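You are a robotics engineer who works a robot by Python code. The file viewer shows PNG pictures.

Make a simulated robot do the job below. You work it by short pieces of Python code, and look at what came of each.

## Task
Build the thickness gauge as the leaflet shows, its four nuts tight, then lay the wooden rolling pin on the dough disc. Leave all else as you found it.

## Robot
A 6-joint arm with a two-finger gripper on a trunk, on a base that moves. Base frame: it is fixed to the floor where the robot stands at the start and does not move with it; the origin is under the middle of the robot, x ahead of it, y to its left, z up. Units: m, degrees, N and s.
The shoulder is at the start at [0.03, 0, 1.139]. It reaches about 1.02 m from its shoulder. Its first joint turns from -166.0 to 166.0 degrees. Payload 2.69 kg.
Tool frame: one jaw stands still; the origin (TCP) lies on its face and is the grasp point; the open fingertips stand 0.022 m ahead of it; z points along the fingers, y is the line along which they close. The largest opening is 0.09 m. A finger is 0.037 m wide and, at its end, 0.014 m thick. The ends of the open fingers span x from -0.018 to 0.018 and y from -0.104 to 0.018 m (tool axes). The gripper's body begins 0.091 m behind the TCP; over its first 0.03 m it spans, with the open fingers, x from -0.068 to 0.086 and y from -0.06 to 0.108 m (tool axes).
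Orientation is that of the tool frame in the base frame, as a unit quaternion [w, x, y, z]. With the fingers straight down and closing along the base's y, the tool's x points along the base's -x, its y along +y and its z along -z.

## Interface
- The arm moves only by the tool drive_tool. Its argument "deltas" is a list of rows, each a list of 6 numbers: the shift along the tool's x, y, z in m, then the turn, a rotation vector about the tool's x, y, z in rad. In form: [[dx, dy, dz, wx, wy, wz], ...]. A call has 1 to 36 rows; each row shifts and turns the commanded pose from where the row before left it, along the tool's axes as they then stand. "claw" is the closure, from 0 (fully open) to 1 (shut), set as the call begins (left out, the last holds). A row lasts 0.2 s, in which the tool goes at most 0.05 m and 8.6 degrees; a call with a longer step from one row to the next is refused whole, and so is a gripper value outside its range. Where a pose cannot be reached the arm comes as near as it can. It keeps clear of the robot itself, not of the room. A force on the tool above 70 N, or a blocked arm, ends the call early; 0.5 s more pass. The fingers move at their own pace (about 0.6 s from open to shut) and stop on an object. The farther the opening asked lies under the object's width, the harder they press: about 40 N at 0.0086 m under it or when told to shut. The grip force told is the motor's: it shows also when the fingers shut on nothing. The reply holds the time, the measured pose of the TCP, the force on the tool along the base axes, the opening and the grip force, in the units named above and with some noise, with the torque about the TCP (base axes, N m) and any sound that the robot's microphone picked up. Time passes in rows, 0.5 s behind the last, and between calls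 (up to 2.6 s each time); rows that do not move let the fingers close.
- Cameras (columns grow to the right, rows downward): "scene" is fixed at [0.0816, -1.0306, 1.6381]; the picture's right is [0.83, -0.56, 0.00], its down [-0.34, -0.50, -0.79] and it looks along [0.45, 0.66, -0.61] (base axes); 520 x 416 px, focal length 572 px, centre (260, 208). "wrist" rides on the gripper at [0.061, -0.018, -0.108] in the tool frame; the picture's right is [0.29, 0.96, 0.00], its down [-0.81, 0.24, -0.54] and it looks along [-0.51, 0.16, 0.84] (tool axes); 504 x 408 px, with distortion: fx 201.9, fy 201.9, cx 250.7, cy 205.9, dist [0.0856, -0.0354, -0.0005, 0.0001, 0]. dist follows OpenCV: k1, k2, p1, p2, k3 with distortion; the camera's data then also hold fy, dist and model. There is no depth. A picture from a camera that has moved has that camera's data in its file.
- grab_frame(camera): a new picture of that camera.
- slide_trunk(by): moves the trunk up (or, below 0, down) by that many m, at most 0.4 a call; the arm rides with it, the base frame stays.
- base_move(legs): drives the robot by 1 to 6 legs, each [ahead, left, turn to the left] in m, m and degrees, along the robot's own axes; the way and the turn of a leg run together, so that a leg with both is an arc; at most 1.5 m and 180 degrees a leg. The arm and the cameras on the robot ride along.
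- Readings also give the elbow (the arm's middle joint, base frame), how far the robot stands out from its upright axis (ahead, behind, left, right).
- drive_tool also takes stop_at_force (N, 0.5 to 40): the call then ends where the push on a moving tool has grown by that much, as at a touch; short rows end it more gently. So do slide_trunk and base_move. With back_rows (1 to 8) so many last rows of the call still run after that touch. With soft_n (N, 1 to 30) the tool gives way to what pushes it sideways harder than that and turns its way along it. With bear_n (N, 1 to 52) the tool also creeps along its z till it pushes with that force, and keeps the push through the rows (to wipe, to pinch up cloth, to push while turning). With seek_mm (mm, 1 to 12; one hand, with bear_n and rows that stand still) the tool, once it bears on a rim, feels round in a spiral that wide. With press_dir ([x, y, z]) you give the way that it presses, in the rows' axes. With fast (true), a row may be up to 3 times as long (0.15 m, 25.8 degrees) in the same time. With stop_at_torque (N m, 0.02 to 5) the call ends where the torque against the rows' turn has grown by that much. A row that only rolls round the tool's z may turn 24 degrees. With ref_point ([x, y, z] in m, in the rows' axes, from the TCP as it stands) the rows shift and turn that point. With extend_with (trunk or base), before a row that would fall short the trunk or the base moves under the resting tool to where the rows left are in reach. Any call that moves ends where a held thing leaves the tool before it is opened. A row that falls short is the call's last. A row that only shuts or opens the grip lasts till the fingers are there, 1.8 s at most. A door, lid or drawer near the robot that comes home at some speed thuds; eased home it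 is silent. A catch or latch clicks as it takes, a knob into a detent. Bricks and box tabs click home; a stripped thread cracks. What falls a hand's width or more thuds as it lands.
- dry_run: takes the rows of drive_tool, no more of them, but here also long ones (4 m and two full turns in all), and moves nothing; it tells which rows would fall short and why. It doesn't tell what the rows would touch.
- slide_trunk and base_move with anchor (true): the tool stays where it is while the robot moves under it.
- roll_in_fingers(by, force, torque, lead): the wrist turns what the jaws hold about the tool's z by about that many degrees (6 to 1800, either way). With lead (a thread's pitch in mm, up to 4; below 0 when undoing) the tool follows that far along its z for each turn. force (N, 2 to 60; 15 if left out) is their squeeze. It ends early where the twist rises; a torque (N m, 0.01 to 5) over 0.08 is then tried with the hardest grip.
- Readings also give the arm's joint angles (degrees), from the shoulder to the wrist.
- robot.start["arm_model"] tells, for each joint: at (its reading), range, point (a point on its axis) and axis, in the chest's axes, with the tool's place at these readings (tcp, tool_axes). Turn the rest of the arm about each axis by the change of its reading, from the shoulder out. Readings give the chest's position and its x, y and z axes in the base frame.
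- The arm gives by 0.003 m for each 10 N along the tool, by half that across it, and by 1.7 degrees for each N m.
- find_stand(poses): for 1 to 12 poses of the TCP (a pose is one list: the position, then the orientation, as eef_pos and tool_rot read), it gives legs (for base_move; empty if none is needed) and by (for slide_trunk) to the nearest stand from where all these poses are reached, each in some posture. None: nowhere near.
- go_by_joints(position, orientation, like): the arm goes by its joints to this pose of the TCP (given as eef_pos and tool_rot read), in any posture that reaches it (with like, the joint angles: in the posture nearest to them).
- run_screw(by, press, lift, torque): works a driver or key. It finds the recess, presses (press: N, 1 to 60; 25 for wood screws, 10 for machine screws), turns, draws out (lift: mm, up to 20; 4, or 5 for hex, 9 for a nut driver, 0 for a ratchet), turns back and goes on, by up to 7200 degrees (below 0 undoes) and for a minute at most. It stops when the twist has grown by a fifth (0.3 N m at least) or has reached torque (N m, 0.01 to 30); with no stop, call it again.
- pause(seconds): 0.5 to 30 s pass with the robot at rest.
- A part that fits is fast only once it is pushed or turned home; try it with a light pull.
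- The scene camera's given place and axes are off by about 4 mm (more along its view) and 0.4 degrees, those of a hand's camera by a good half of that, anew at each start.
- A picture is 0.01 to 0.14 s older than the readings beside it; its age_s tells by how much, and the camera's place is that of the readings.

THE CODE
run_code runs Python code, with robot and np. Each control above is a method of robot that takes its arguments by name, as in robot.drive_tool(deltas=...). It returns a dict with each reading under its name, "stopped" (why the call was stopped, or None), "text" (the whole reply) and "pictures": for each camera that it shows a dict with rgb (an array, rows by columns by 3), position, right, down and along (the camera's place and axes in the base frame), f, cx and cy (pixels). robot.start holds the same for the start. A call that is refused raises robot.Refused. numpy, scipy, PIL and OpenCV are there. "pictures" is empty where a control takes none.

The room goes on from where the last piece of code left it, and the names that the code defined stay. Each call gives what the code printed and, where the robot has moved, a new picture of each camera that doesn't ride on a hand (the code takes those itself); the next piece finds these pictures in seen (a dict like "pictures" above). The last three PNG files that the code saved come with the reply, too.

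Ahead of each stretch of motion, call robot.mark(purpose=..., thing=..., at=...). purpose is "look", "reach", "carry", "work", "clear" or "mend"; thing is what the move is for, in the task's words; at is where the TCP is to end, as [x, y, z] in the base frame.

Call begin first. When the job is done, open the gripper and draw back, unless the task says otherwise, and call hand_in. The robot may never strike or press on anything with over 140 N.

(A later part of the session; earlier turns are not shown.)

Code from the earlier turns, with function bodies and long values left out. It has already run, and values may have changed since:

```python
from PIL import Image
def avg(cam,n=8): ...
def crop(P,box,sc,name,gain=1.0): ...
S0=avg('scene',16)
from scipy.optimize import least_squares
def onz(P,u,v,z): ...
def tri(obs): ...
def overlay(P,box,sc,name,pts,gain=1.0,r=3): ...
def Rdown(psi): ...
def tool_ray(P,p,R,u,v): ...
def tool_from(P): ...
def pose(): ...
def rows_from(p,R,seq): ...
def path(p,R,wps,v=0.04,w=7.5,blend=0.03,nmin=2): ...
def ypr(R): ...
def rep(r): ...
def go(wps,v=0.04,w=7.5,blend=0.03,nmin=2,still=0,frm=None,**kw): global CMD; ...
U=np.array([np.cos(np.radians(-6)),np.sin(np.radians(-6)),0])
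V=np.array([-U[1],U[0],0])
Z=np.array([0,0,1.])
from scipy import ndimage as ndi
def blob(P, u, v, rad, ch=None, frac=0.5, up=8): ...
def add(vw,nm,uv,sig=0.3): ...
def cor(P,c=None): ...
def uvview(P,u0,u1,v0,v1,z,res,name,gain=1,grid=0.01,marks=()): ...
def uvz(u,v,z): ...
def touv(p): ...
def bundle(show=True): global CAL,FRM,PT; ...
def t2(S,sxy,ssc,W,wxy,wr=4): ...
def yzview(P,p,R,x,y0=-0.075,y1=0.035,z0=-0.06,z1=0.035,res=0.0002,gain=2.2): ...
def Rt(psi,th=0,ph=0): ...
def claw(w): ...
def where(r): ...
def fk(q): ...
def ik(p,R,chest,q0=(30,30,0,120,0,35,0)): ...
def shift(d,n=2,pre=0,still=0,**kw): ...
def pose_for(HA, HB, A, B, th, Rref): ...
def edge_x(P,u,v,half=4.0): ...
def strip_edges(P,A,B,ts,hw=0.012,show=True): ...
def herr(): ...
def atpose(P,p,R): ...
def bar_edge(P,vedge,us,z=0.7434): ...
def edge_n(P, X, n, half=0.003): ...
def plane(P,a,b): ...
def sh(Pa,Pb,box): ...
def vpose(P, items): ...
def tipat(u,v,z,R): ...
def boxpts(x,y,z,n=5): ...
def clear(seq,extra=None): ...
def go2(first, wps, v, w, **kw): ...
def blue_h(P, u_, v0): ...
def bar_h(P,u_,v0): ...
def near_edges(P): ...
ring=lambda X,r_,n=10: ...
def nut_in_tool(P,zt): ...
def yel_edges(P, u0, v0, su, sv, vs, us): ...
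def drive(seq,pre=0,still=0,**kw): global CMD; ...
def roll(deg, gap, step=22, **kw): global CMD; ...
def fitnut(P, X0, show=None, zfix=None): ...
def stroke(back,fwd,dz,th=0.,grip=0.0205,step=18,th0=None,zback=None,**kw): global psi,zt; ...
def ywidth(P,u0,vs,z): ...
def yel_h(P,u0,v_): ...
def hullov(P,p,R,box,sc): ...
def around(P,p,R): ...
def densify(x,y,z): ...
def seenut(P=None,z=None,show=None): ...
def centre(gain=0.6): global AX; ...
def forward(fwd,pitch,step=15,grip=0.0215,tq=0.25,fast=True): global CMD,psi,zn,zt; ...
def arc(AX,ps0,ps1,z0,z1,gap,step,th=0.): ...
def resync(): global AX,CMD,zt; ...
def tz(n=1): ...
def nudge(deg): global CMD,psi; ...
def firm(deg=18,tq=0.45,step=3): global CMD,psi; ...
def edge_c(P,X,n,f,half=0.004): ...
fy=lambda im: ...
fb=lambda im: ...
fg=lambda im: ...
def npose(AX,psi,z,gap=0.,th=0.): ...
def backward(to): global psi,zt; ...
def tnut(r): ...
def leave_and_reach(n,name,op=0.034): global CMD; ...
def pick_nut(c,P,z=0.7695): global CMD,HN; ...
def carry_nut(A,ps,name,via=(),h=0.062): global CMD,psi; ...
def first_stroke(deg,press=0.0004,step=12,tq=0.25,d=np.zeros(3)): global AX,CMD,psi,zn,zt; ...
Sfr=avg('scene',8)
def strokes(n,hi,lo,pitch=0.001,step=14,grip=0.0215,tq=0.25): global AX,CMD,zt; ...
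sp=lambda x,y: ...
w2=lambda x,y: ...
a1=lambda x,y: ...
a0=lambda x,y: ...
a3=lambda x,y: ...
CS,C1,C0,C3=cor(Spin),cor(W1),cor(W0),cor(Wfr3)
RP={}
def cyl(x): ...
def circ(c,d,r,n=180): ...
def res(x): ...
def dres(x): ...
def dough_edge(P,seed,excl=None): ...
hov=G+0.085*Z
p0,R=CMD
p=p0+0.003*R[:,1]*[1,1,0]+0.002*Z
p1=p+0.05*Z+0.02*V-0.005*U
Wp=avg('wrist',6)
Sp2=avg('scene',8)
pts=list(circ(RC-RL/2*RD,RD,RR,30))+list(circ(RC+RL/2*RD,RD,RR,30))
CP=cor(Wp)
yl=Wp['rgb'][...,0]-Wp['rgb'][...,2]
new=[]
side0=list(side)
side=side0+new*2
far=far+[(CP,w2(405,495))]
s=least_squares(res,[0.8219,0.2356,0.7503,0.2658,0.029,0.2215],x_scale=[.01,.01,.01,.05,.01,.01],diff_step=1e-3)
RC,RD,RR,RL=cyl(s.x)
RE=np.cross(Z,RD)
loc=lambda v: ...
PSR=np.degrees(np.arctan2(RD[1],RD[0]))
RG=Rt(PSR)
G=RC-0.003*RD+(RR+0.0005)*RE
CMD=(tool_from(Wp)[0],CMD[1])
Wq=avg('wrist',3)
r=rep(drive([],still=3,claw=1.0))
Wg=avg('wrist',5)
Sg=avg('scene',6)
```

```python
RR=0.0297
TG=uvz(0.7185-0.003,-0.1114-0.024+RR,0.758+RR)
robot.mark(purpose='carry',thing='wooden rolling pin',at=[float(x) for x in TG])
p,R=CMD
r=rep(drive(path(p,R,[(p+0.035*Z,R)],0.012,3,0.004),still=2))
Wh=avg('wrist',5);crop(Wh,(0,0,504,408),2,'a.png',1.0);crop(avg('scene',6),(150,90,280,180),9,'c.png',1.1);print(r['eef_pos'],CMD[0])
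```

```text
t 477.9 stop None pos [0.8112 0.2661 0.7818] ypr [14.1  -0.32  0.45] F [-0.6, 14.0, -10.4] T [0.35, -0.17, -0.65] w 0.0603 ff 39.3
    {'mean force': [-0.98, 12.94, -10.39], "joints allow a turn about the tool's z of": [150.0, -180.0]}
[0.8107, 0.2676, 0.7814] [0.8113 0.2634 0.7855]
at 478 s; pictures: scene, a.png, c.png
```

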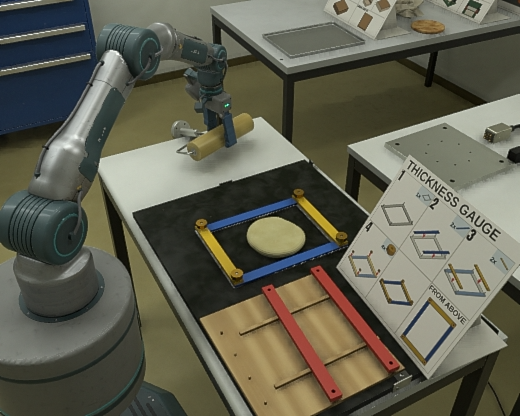

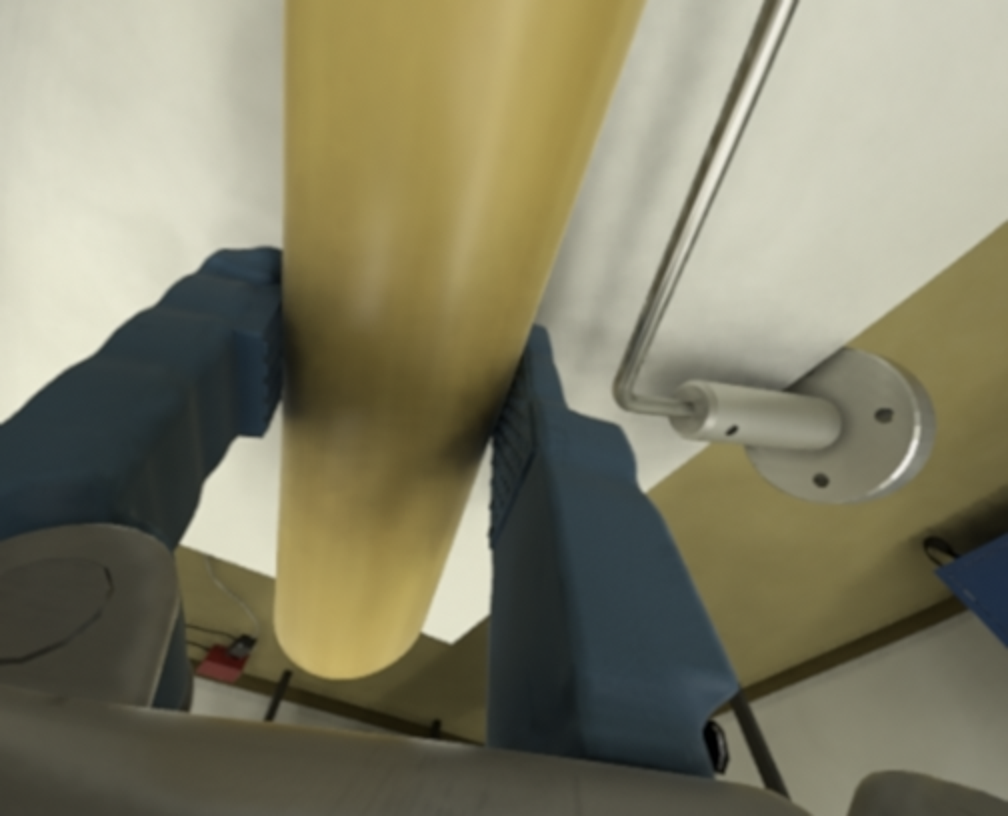

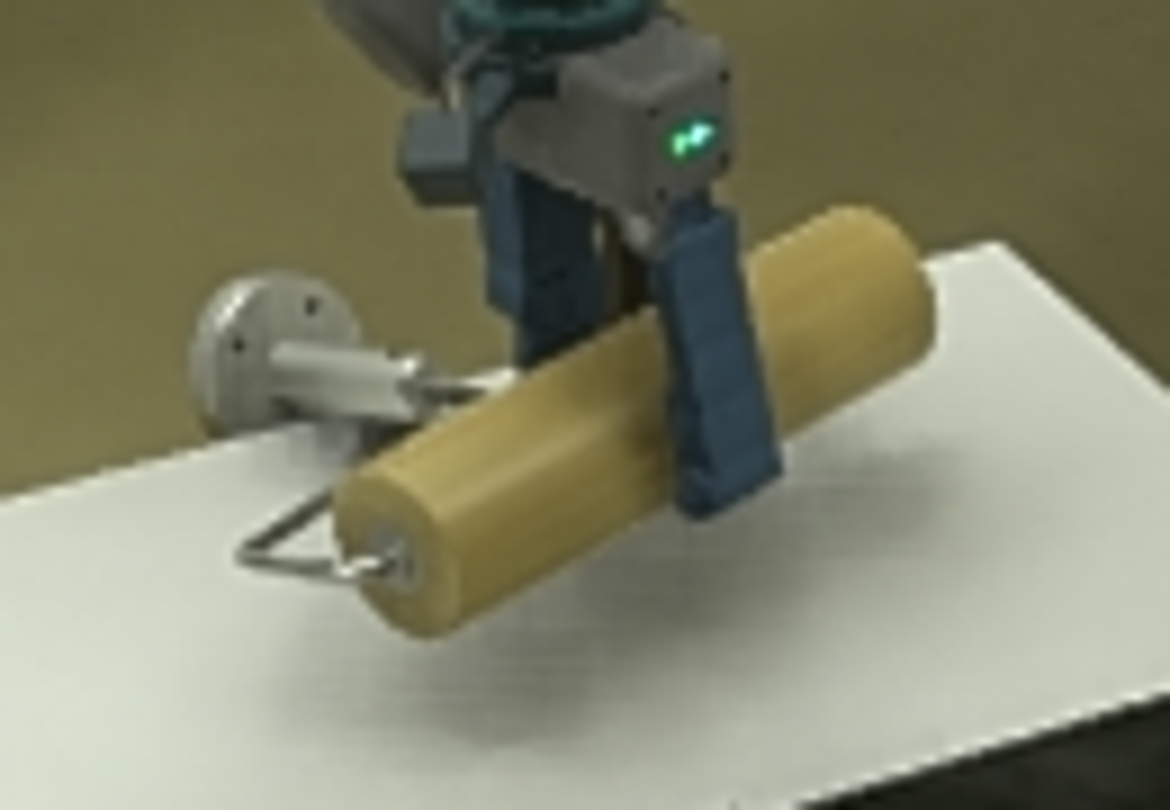

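```python
HR=np.array([-0.003,-0.0297,-0.001])   # roller centre in the tool frame
ph_,Rh_=tool_from(Wh);print('roller centre',touv(ph_+Rh_@HR),'cmd',touv(CMD[0]+CMD[1]@HR))
print('edge wrist',[touv(onz(cor(Wh),*w2(*q),0.721)) for q in[(650,491),(1006,221),(870,326)]],[touv(onz(CP,*w2(*q),0.721)) for q in[(630,432),(1006,117)]])
print('edge scene',[touv(onz(CS,*sp(*q),0.721)) for q in[(0,410),(600,247),(995,150)]])
def rp(u,v,z,ps,th):
    R=Rt(ps,th);return uvz(u,v,z)-R@HR,R
VE=0.473
for th in(0,15,25,35):
    for z in(0.865,0.965):
        t=robot.dry_run(deltas=rows_from(*CMD,path(*CMD,[rp(0.73,0.53,z,-6,th)],0.04,8)))['text'];print(th,z,t[:160].replace('\n',' '),ik(*rp(0.73,0.53,z,-6,th),np.array(r['chest position']),r['joint angles']))
print(r['joint angles'])
crop(avg('scene',6),(80,130,200,260),7,'a.png',1.3)
```

```text
roller centre [0.7919 0.3226 0.7826] cmd [0.7928 0.3201 0.7865]
edge wrist [array([0.808 , 0.4736, 0.721 ]), array([0.6397, 0.474 , 0.721 ]), array([0.6901, 0.4736, 0.721 ])] [array([0.8068, 0.4741, 0.721 ]), array([0.5958, 0.4747, 0.721 ])]
edge scene [array([0.6178, 0.473 , 0.721 ]), array([0.8453, 0.477 , 0.721 ]), array([1.0044, 0.473 , 0.721 ])]
0 0.865 would fall short: row 6, 7, 8 (row 6: the arm is stretched; short by 0.029 m and 3.0 degrees; no clear posture reaches the last pose from here; it does with the (array([-46.,  73.,   0.,  12.,   0.,  90.,  52.]), np.float64(0.007928))
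0 0.965 would fall short: row 7, 8, 9, 10 (row 7: the arm is stretched; short by 0.036 m and 3.0 degrees; no clear posture reaches the last pose from here; it does with (array([-46.,  66.,   0.,  12.,   0.,  93.,  52.]), np.float64(0.021789))
15 0.865 every row is in reach (array([-43.,  65.,   0.,  28.,  10.,  76.,  48.]), np.float64(0.0))
15 0.965 would fall short: row 8, 9, 10 (row 8: the arm is stretched; short by 0.007 m and 1.0 degrees; the last pose is in reach with the trunk moved by 0.1 m; with ext (array([-43.,  66.,  -0.,  12.,  10.,  89.,  50.]), np.float64(0.001681))
25 0.865 every row is in reach (array([-41.,  55.,  -0.,  48.,  20.,  59.,  39.]), np.float64(0.0))
25 0.965 every row is in reach (array([-41.,  55.,   0.,  33.,  18.,  74.,  45.]), np.float64(0.0))
35 0.865 every row is in reach (array([-39.,  50.,   0.,  60.,  33.,  48.,  27.]), np.float64(0.0))
35 0.965 every row is in reach (array([-39.,  48.,   0.,  51.,  28.,  59.,  35.]), np.float64(0.0))
[-31.6, 51.2, 0.0, 67.2, 0.4, 60.7, 17.4]
at 478 s; pictures: scene, a.png
```

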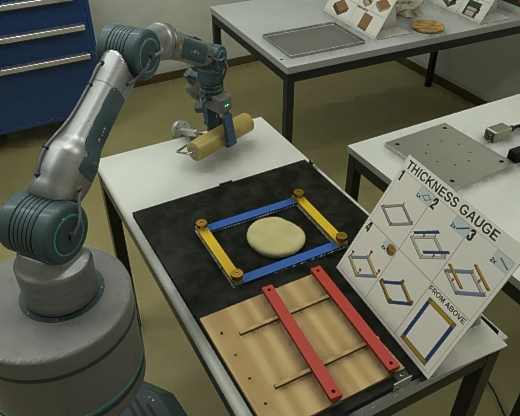

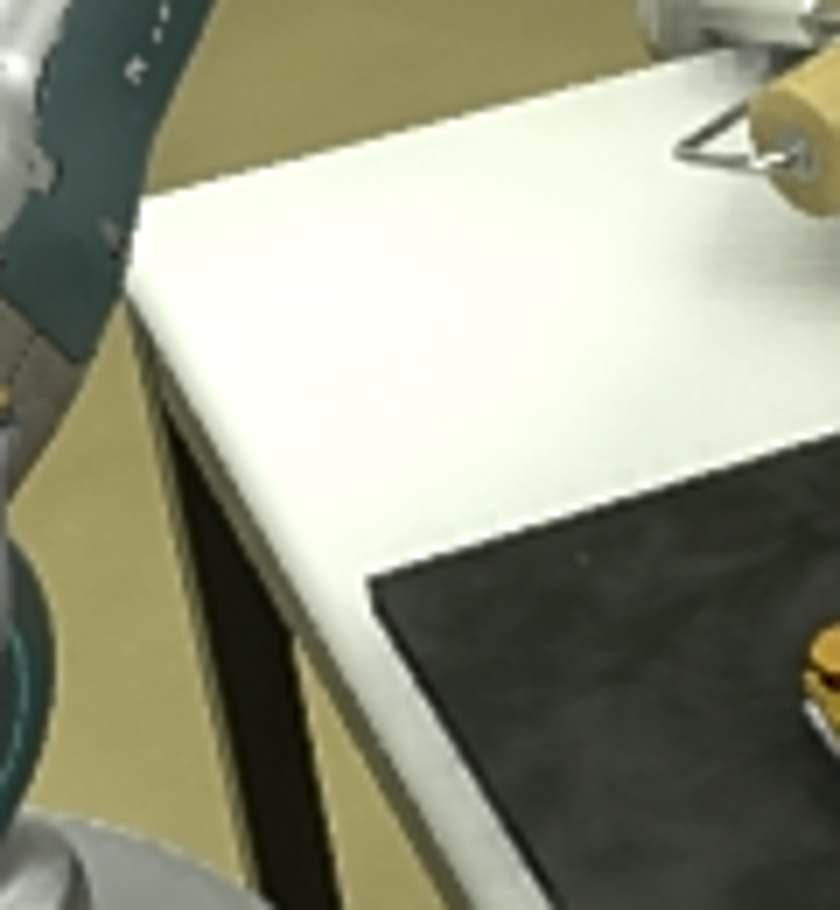

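```python
E=uvz(0.733,0.474,0.721);ss=lambda t:(lambda x:x*x*(3-2*x))(np.clip(t,0,1))
c0=CMD[0]+CMD[1]@HR
def arcp(t):
    al=np.radians(18+72*t);ps=PSR+(-6-PSR)*ss(t/0.6);e=Rt(ps)[:,1];rc=0.142+0.035*(1-min(1,t/0.3))**2
    return E+rc*(-np.cos(al)*e+np.sin(al)*Z)+0.011*(np.sin(al)*e+np.cos(al)*Z),ps,30*ss(t)
print(touv(arcp(0)[0]-c0))
dense=[(arcp(t)[0]+(c0-arcp(0)[0])*(1-ss(t/0.3)),)+arcp(t)[1:] for t in np.linspace(0,1,200)]
cE=dense[-1][0];dense+=[(cE+0.042*t*V+0.006*t*t*Z,-6,30) for t in np.linspace(0,1,40)[1:]]
Ps=np.array([d[0] for d in dense]);S_=np.r_[0,np.cumsum(np.linalg.norm(np.diff(Ps,axis=0),axis=1))]
st=np.array([4,9,14,18,20,20,20,20,20,18,16,13,11,9,8,8,8,8,7,5,3.]);st=np.cumsum(st)/st.sum()*S_[-1];print(S_[-1])
seq=[]
for s_ in st:
    c=np.array([np.interp(s_,S_,Ps[:,k]) for k in range(3)]);R=Rt(np.interp(s_,S_,[d[1] for d in dense]),np.interp(s_,S_,[d[2] for d in dense]));seq.append((c-R@HR,R))
print(np.array([touv(p+R@HR) for p,R in seq]).round(3)[::2])
t=robot.dry_run(deltas=rows_from(*CMD,seq))['text'];assert 'every row' in t,t
robot.mark(purpose='carry',thing='wooden rolling pin',at=[float(x) for x in seq[-1][0]])
r=rep(drive(seq,still=2))
Wi=avg('wrist',2);crop(Wi,(0,0,504,408),2,'a.png',1.0);crop(avg('scene',4),(130,50,270,180),7,'c.png',1.2);print(r['eef_pos'],CMD[0])
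```

```text
[-0.0005 -0.     -0.0003]
0.24670091203423086
[[0.791 0.323 0.788]
 [0.782 0.341 0.797]
 [0.76  0.365 0.812]
 [0.74  0.388 0.834]
 [0.733 0.42  0.853]
 [0.733 0.451 0.862]
 [0.733 0.474 0.863]
 [0.733 0.49  0.863]
 [0.733 0.506 0.864]
 [0.733 0.52  0.867]
 [0.733 0.527 0.869]]
t 482.9 stop None pos [0.7841 0.4721 0.8806] ypr [-5.82 -0.   29.9 ] F [-0.3, 0.3, -6.8] T [0.19, -0.03, -0.01] w 0.0609 ff 40.2
    {'mean force': [0.59, 0.03, -7.69], "joints allow a turn about the tool's z of": [140.0, -200.0]}
[0.7841, 0.4719, 0.8797] [0.7838 0.4739 0.883 ]
at 483 s; pictures: scene, a.png, c.png
```

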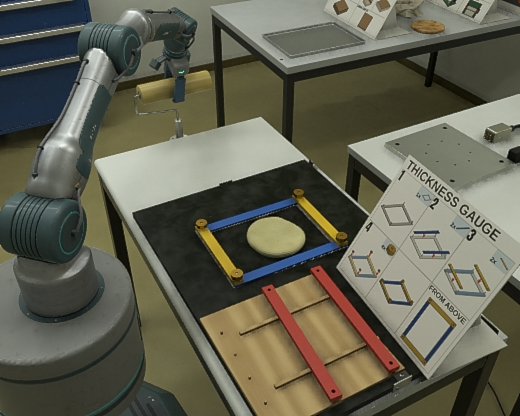

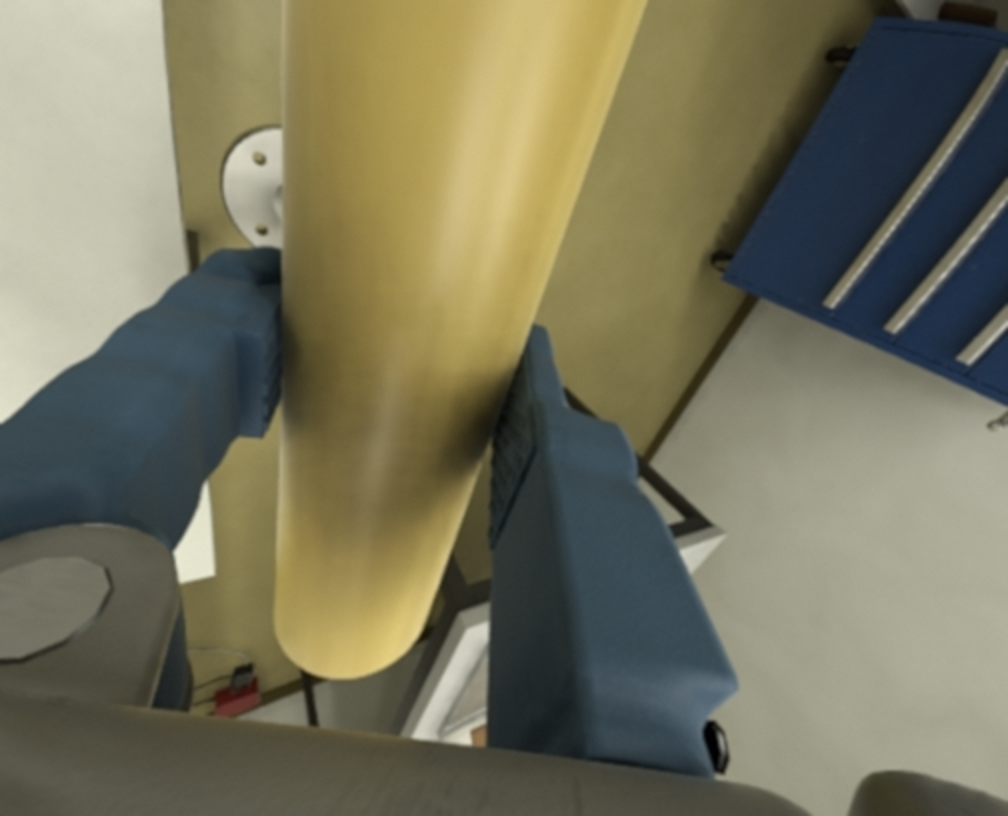

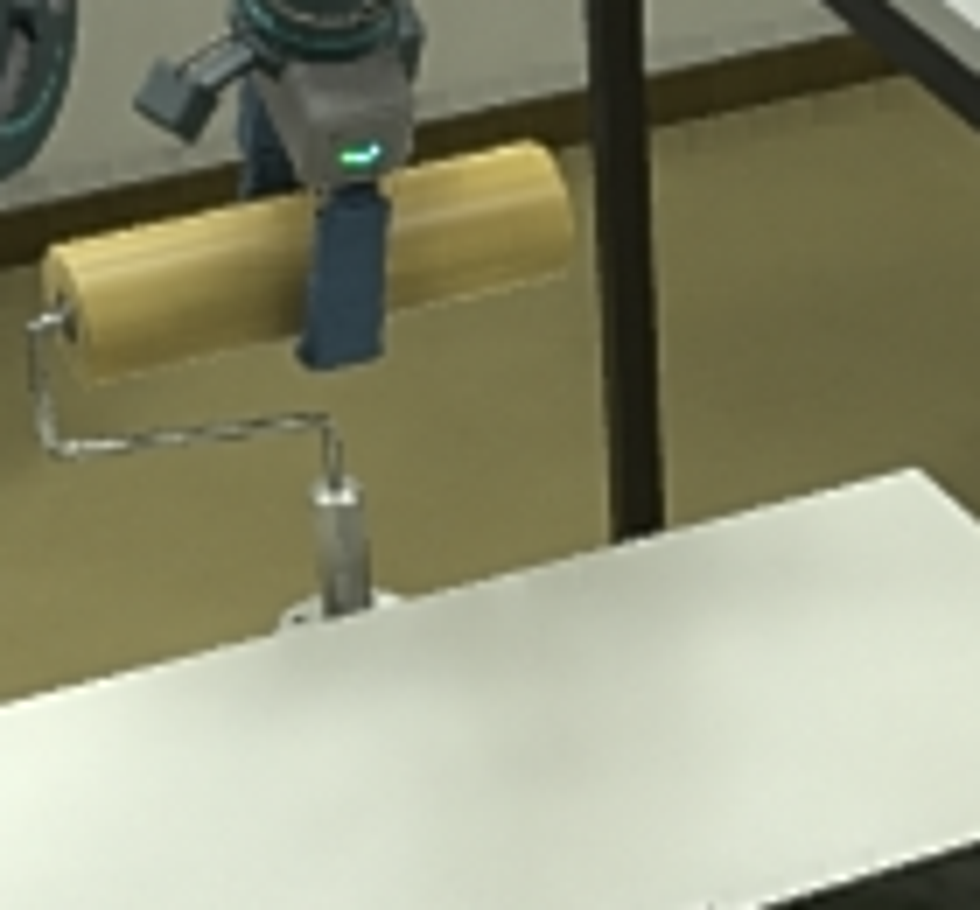

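```python
c0=CMD[0]+CMD[1]@HR
cT=uvz(0.7185,0.100,0.955)
raw=path(c0,CMD[1],[(c0*[1,1,0]+0.968*Z,CMD[1]),(uvz(0.72,0.17,0.968),Rt(-6,3)),(cT,Rt(-6,0))],0.028,6,0.02)
Pp=np.array([c0]*3+[a for a,b in raw]+[cT]*3);Th=np.array([30]*3+[ypr(b)[2] for a,b in raw]+[0]*3)
k=np.ones(4)/4;Pp=np.stack([np.convolve(Pp[:,i],k,'valid') for i in range(3)],1);Th=np.convolve(Th,k,'valid')
seq=[(c-Rt(-6,t)@HR,Rt(-6,t)) for c,t in zip(Pp,Th)]
print(len(seq));print(np.c_[np.array([touv(c) for c in Pp]),Th].round(3)[:12])
t=robot.dry_run(deltas=rows_from(*CMD,seq))['text'];assert 'every row' in t,t
assert all(touv(c)[1]>0.519 or c[2]>0.94 for c in Pp)
robot.mark(purpose='carry',thing='wooden rolling pin',at=[float(x) for x in TG])
r=rep(drive(seq,still=2))
Wi=avg('wrist',2);crop(Wi,(0,0,504,408),2,'a.png',1.0);Si=avg('scene',4)
p,R=tool_from(Wi);c=p+R@HR;print(touv(c),r['eef_pos'],CMD[0])
overlay(cor(Si),(170,80,330,260),6,'c.png',list(circ(c-RL/2*U,U,RR,24))+list(circ(c+RL/2*U,U,RR,24))+[c-0.195*Z+0.0315*(np.cos(a)*U+np.sin(a)*V) for a in np.linspace(0,6.28,20)],1.2,r=2)
```

```text
24
[[ 0.733  0.527  0.871 30.   ]
 [ 0.733  0.527  0.879 30.   ]
 [ 0.733  0.527  0.893 30.   ]
 [ 0.733  0.527  0.915 30.   ]
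 [ 0.733  0.523  0.937 29.721]
 [ 0.732  0.512  0.954 28.918]
 [ 0.732  0.495  0.964 27.588]
 [ 0.731  0.471  0.968 25.734]
 [ 0.73   0.443  0.968 23.633]
 [ 0.729  0.415  0.968 21.531]
 [ 0.728  0.387  0.968 19.43 ]
 [ 0.727  0.359  0.968 17.328]]
t 488.5 stop None pos [0.7259 0.0527 0.9519] ypr [-5.86 -0.17 -0.25] F [-0.2, -0.2, -8.1] T [0.19, -0.03, 0.0] w 0.0609 ff 39.8
    {'mean force': [0.23, 0.09, -7.22], "joints allow a turn about the tool's z of": [150.0, -190.0]}
[0.7195 0.0986 0.953 ] [0.7247, 0.0525, 0.9525] [0.7251 0.0542 0.954 ]
at 489 s; pictures: scene, a.png, c.png
```

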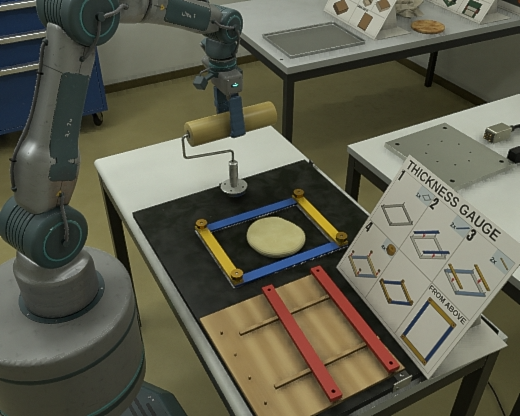

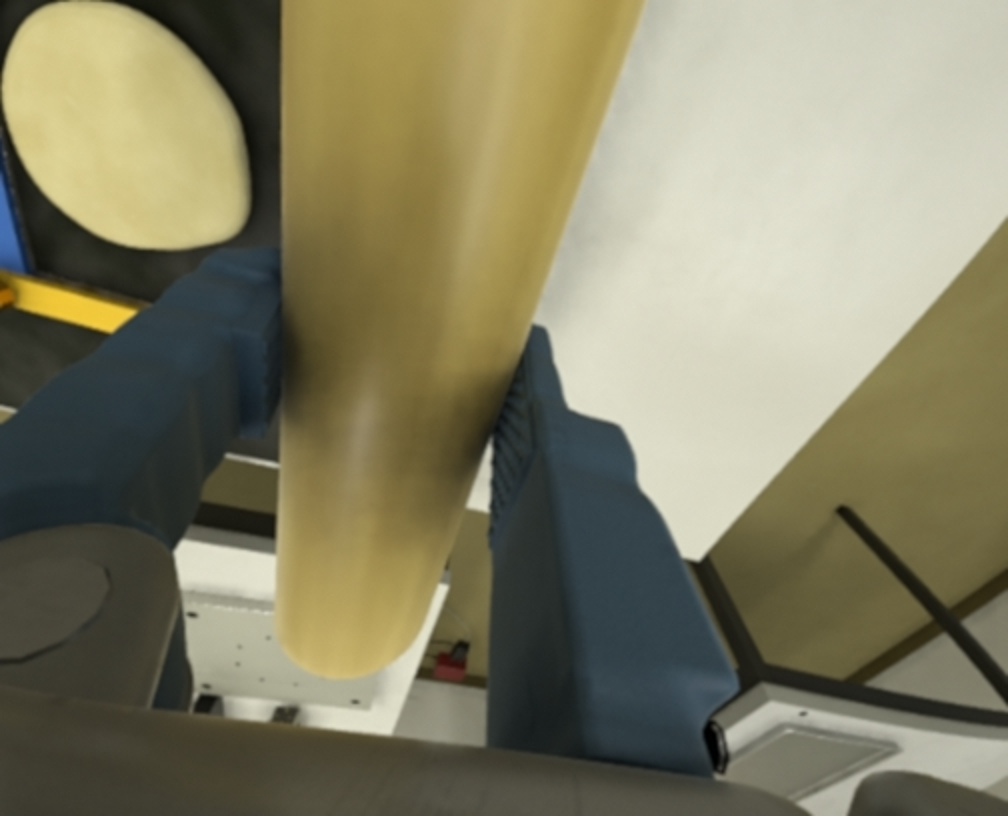

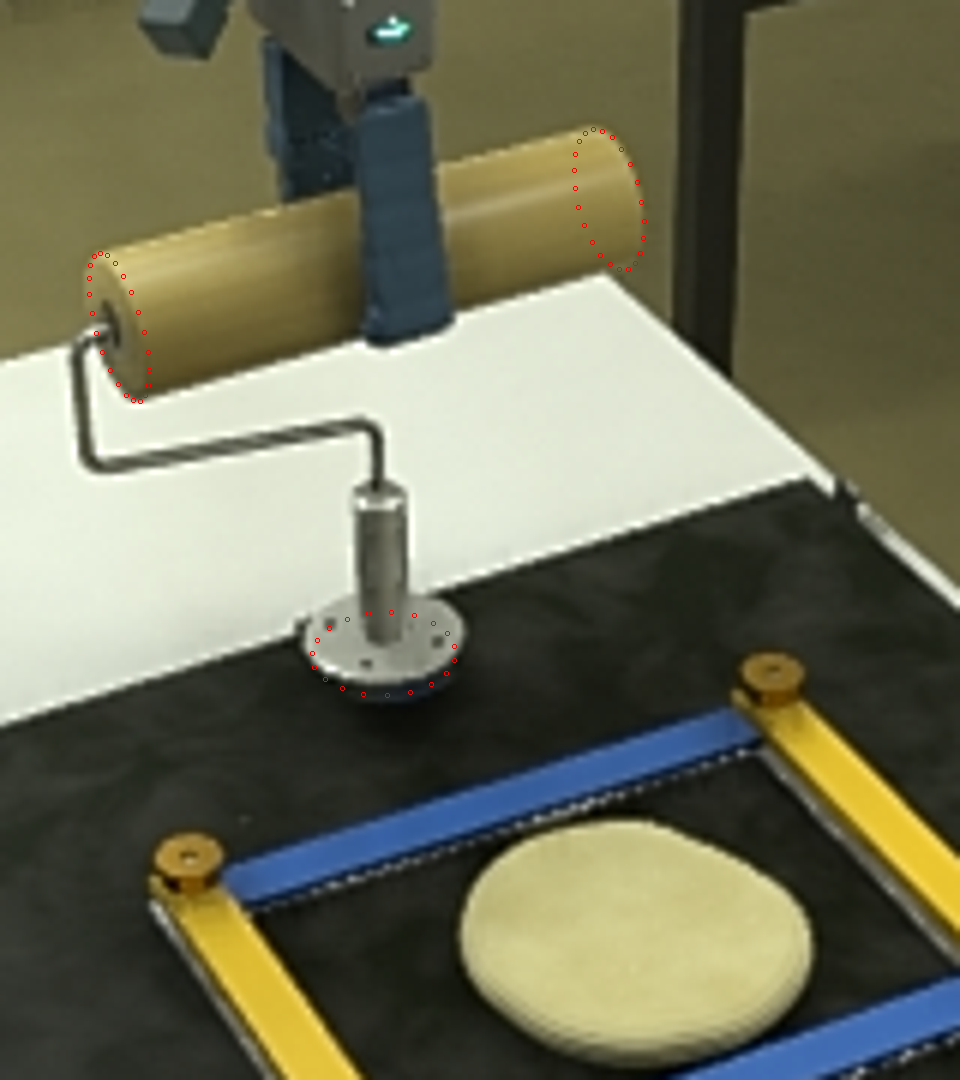

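```python
p,R=CMD
r=rep(drive(path(p,R,[(p-0.026*Z,R)],0.003,2,0.001),stop_at_force=2.5))
assert r['stopped']
zt_=(pose()[0][2]+r['eef_pos'][2])/2;print('touch at',zt_);assert zt_<0.940
p=p*[1,1,0]+zt_*Z;CMD=(p,R);cTouch=p+R@HR
xs=np.cumsum([4,9,13,14,13,10,7])/1000
seq=[(p-x*V+(0.0012*np.sin(np.pi*x/0.07)-0.0007)*Z,R) for x in xs]
r=rep(drive(seq))
Wi=avg('wrist',2);crop(Wi,(0,0,504,408),2,'a.png',1.0);Si=avg('scene',4)
p_,R_=tool_from(Wi);c=p_+R_@HR;print(touv(c),r['eef_pos'],CMD[0])
PV=uvz(0.7185,0.065,0.7385);dv=(c-PV)@V;dz=(c-PV)[2];tl=np.arctan2(-dv,dz)+np.arctan2(0.035,0.195);hd=np.sin(tl)*V-np.cos(tl)*Z;print(np.hypot(dv,dz),np.degrees(tl))
overlay(cor(Si),(170,80,330,260),6,'c.png',list(circ(c-RL/2*U,U,RR,24))+list(circ(c+RL/2*U,U,RR,24))+list(circ(c+0.183*hd,hd,0.035,24)),1.2,r=2)
```

```text
t 490.8 stop stopped in row 9: the force on the tool changed by as much as was asked; the commanded pose now lies on the row's line, as far along as the tool got pos [0.7245 0.0533 0.9347] ypr [-5.93 -0.15 -0.11] F [0.1, 0.4, -6.2] T [0.24, -0.01, -0.01] w 0.0609 ff 38.8
    {"joints allow a turn about the tool's z of": [150.0, -190.0], 'stopped in row 9': "the force on the tool changed by as much as was asked; the commanded pose now lies on the row's line, as far along as the tool got"}
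touch at 0.9342619687181211
t 492.7 stop None pos [ 0.7183 -0.0168  0.9342] ypr [-5.83 -0.14 -0.29] F [-0.1, 0.5, -4.4] T [0.14, -0.01, -0.03] w 0.0609 ff 39.7
    {"joints allow a turn about the tool's z of": [150.0, -180.0]}
[0.7192 0.0287 0.9353] [0.7174, -0.0177, 0.9347] [ 0.7178 -0.0154  0.9336]
0.20013692764175844 20.617288586791638
at 493 s; pictures: scene, a.png, c.png
```

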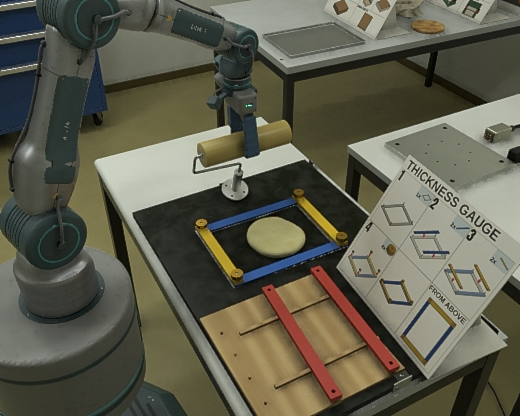

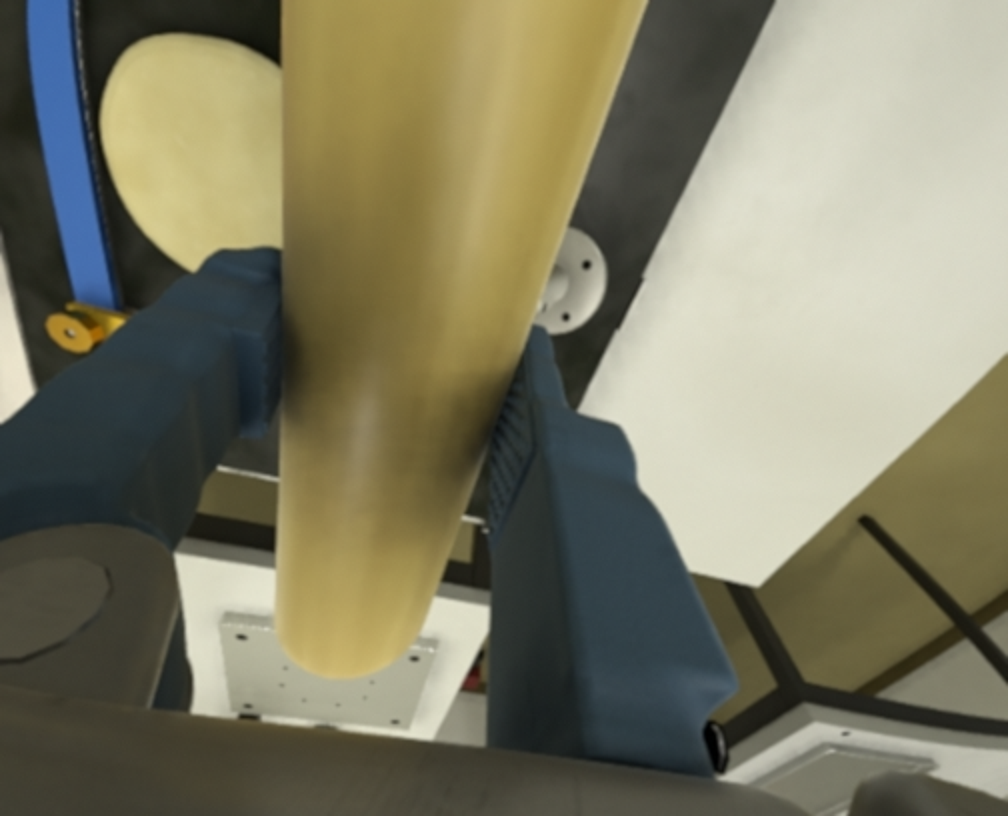

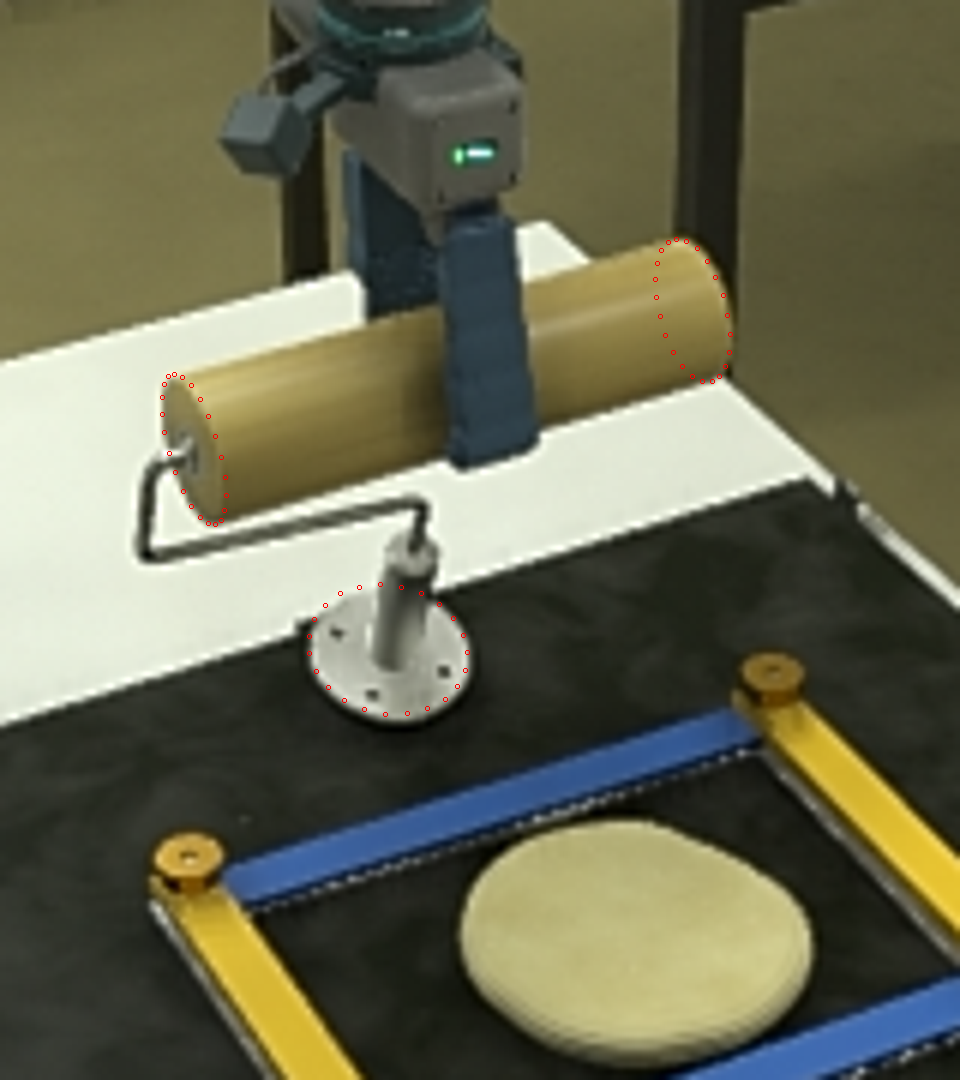

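```python
p,R=CMD;c0=p+R@HR;dv=(c0-PV)@V;dz=(c0-PV)[2];Lr=np.hypot(dv,dz);a0_=np.arctan2(-dv,dz)
zf=0.7975;a1_=np.arccos((zf-0.7385)/Lr);vf=-0.132;drag=vf+Lr*np.sin(a1_)-0.065;print(Lr,drag)
w=np.array([0.3,0.7,1,1,1,1,1,1,0.8,0.5,0.2]);f=np.cumsum(w)/w.sum()
seq=[(PV+drag*t*V-0.002*t*U+Lr*(-np.sin(a0_+(a1_-a0_)*t)*V+np.cos(a0_+(a1_-a0_)*t)*Z)-R@HR,R) for t in f]
print(clear(seq).min());t=robot.dry_run(deltas=rows_from(*CMD,seq))['text'];assert 'every row' in t,t
r=rep(drive(seq));assert not r['stopped'] and r['wrist_force'][2]<-2.5
p,R=CMD
r=rep(drive(path(p,R,[(p-0.016*Z-0.003*V,R)],0.002,2,0.001),stop_at_force=4.5))
Wi=avg('wrist',3);crop(Wi,(0,0,504,408),2,'a.png',1.0);Si=avg('scene',6)
p_,R_=tool_from(Wi);c=p_+R_@HR;print(touv(c),r['eef_pos'])
crop(Si,(185,160,355,295),6,'c.png',1.2)
```

```text
0.19916148115944873 -0.006778298878320793
0.12463811616034635
t 495.8 stop None pos [ 0.7011 -0.1801  0.7974] ypr [-5.92 -0.14 -0.08] F [-0.1, -1.1, -4.4] T [0.13, -0.02, 0.04] w 0.0609 ff 39.3
    {"joints allow a turn about the tool's z of": [170.0, -170.0]}
t 498.5 stop stopped in row 11: the force on the tool changed by as much as was asked; the commanded pose now lies on the row's line, as far along as the tool got pos [ 0.7008 -0.1799  0.7839] ypr [-5.99 -0.19 -0.17] F [0.1, 0.0, -2.9] T [0.04, -0.03, -0.02] w 0.0609 ff 39.6
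    {"joints allow a turn about the tool's z of": [170.0, -170.0], 'stopped in row 11': "the force on the tool changed by as much as was asked; the commanded pose now lies on the row's line, as far along as the tool got"}
[ 0.7187 -0.1354  0.7849] [0.7003, -0.1783, 0.7846]
at 498 s; pictures: scene, a.png, c.png
```

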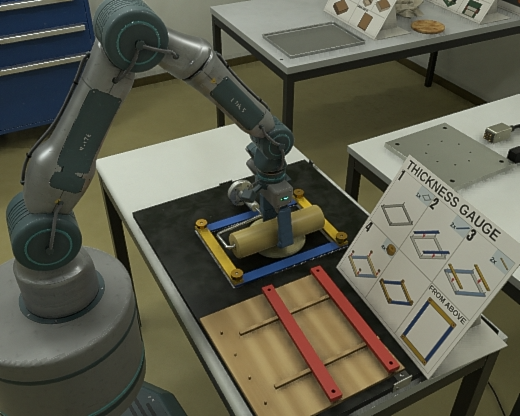

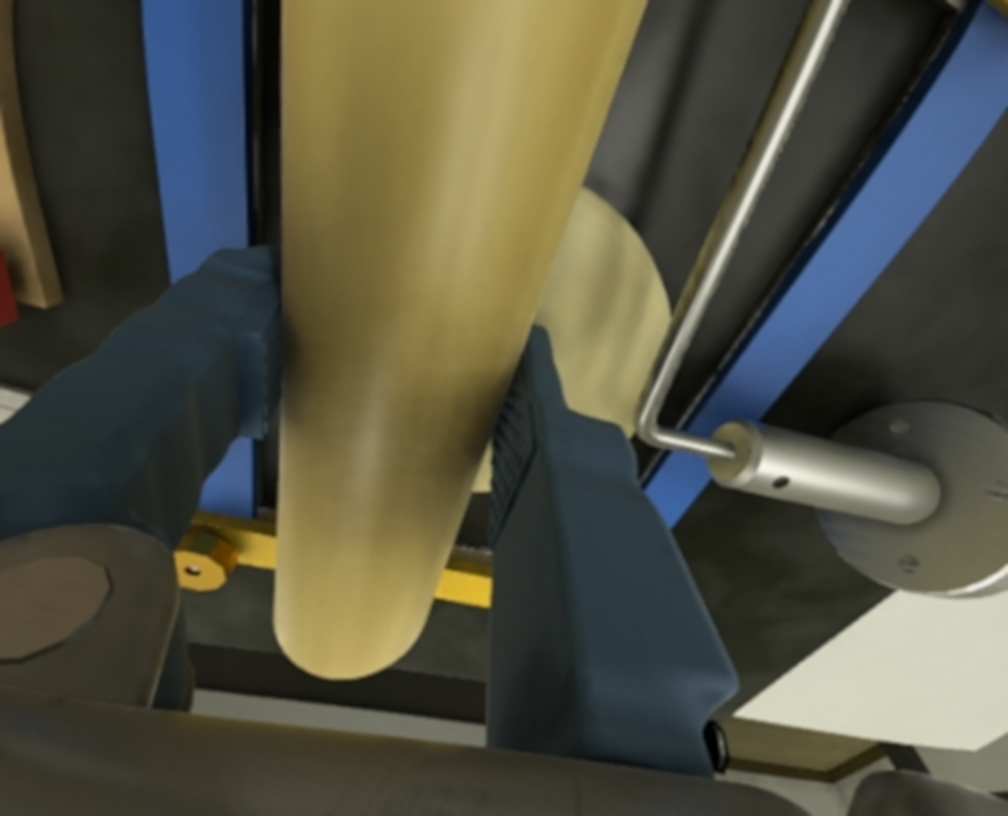

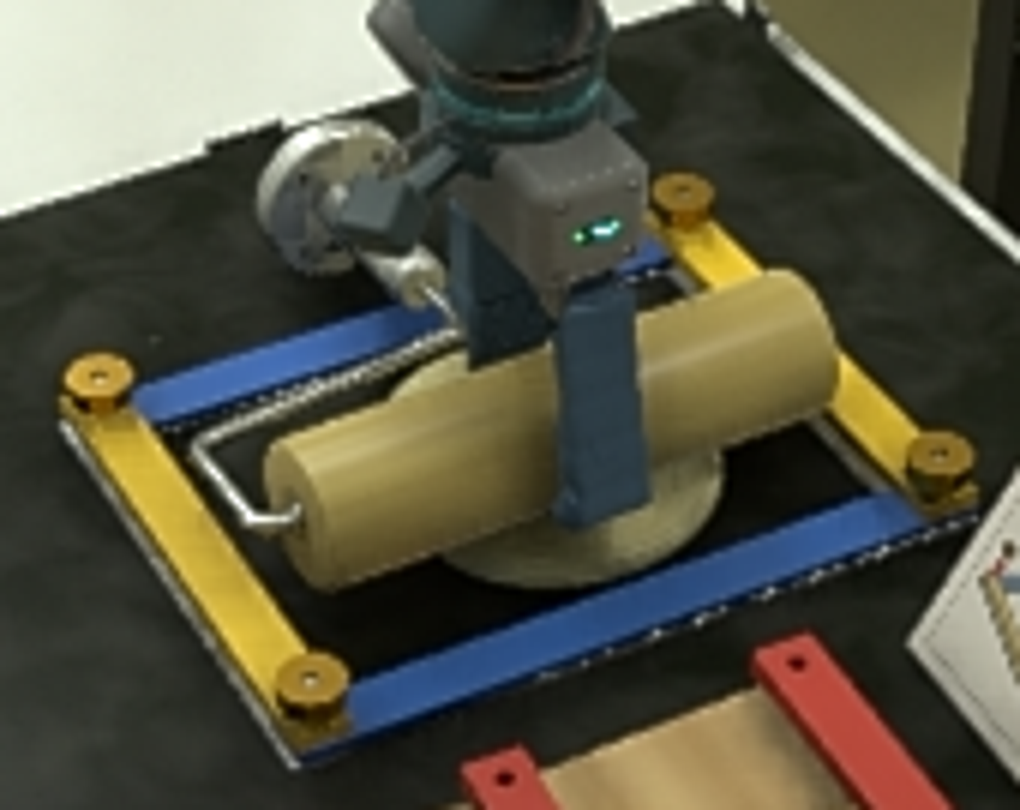

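```python
p=(p_+np.array(r['eef_pos']))/2;R=Rt(-6);CMD=(p,R)
END=p+0.15*Z-0.10*U+0.03*V
robot.mark(purpose='clear',thing='wooden rolling pin',at=[float(x) for x in END])
r=rep(drive([(p-0.0007*Z,R),(p-0.0007*Z,R),(p-0.0007*Z+0.002*V,R),(p+0.005*V,R)],still=2,claw=claw(0.075)))
Wj=avg('wrist',3);crop(Wj,(0,0,504,408),2,'a.png',1.0);Sj=avg('scene',6);crop(Sj,(185,160,355,295),6,'c.png',1.2)
print('near end',sh(Si,Sj,(215,225,250,262)),'far end',sh(Si,Sj,(300,200,330,235)),'flange',sh(Si,Sj,(222,175,242,210)))
```

```text
t 500.0 stop None pos [ 0.7015 -0.1747  0.784 ] ypr [-6.02 -0.11 -0.05] F [-0.1, 0.5, -0.7] T [0.0, 0.04, 0.02] w 0.0749 ff 0.1
    {'mean force': [0.22, 0.18, 0.43], "joints allow a turn about the tool's z of": [170.0, -170.0]}
near end [-0.05  1.03] far end [-0.14 -0.02] flange [-0.17  0.18]
at 500 s; pictures: scene, a.png, c.png
```

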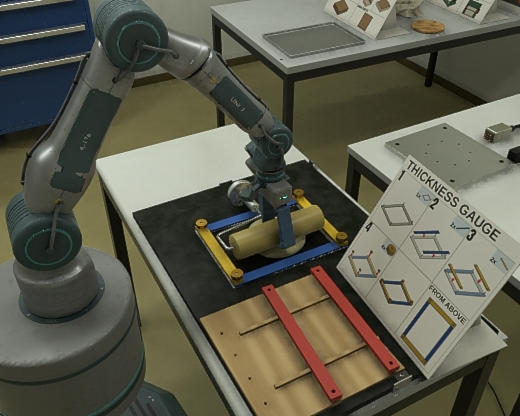

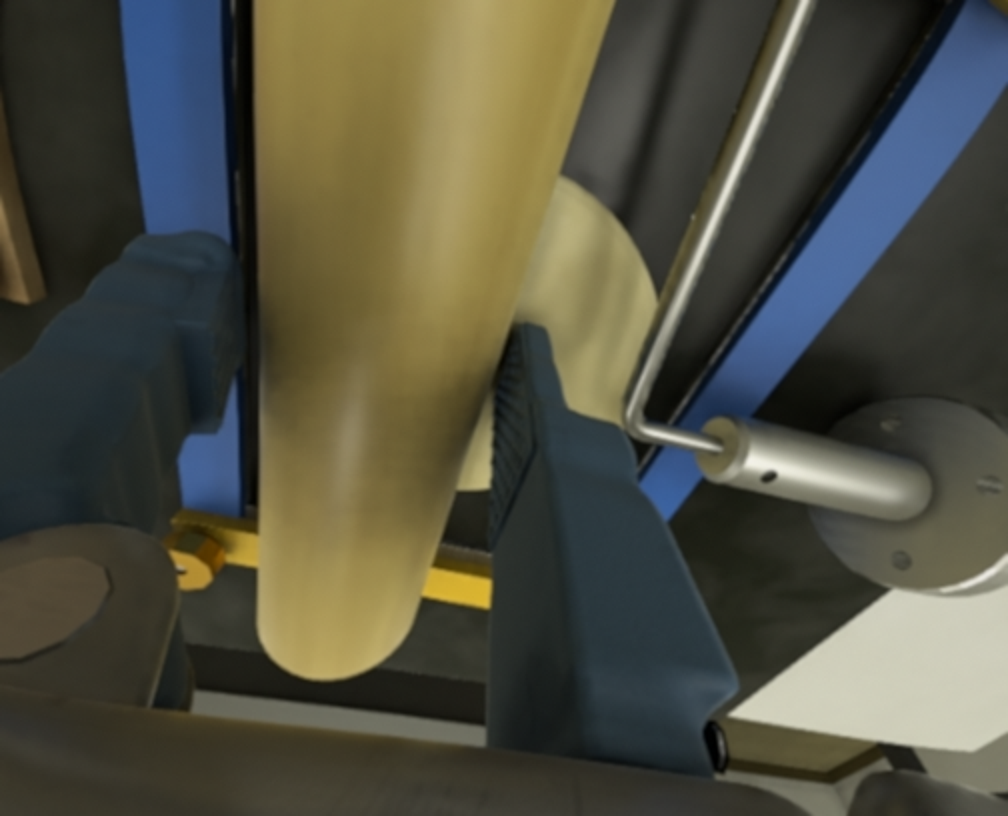

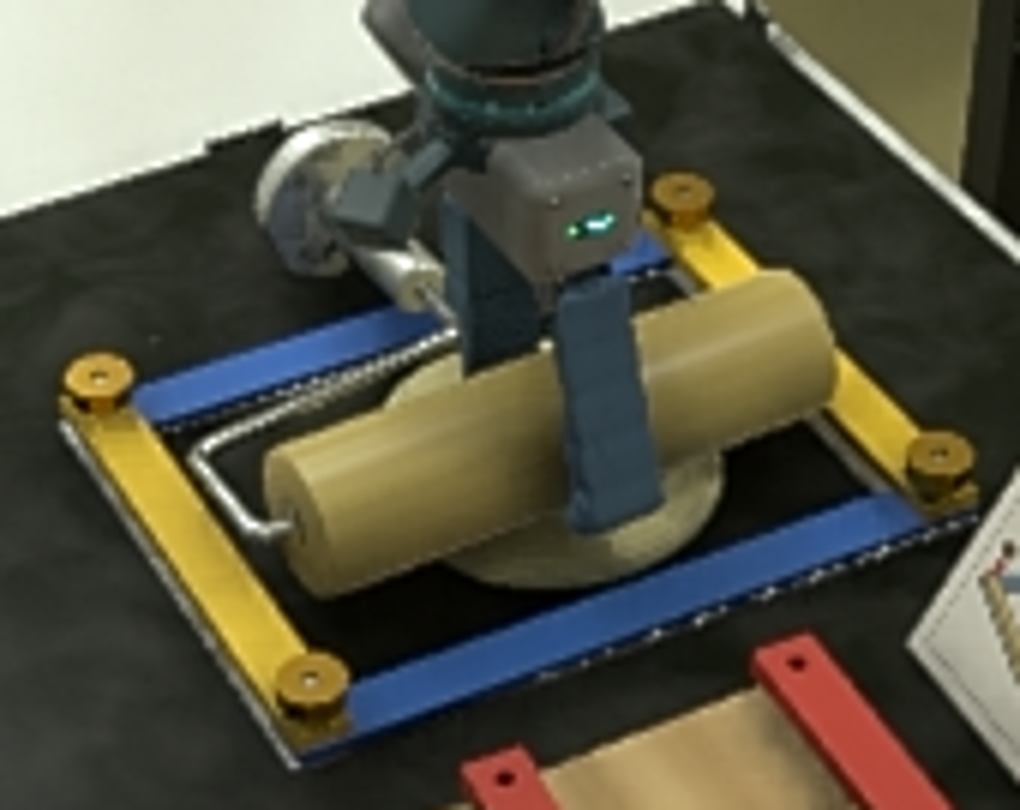

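```python
p,R=CMD
seq=path(p,R,[(p+0.08*Z,R),(END,R)],0.025,6,0.02)
t=robot.dry_run(deltas=rows_from(*CMD,seq))['text'];assert 'every row' in t,t
r=rep(drive(seq,still=2,claw=0.0))
Wk=avg('wrist',6);Sk=avg('scene',10)
print('near end',sh(Sj,Sk,(215,232,250,262)),'far end',sh(Sj,Sk,(302,200,330,235)))
crop(Wk,(0,0,504,408),2,'a.png',1.1);crop(Sk,(185,160,355,295),6,'b.png',1.2)
Image.fromarray(np.hstack([np.array(crop(S0,(90,90,520,416),2,'c.png',1.0)),np.array(crop(Sk,(90,90,520,416),2,'c.png',1.0))])).save('c.png')
```

```text
t 502.7 stop None pos [ 0.6036 -0.1399  0.9333] ypr [-5.89  0.01 -0.05] F [0.2, 0.4, 0.0] T [0.02, 0.03, 0.01] w 0.0898 ff 0.0
    {'mean force': [-0.22, 0.06, -0.24], "joints allow a turn about the tool's z of": [170.0, -170.0]}
near end [-0.15  0.11] far end [-0.09  0.05]
at 503 s; pictures: scene, a.png, b.png, c.png
```

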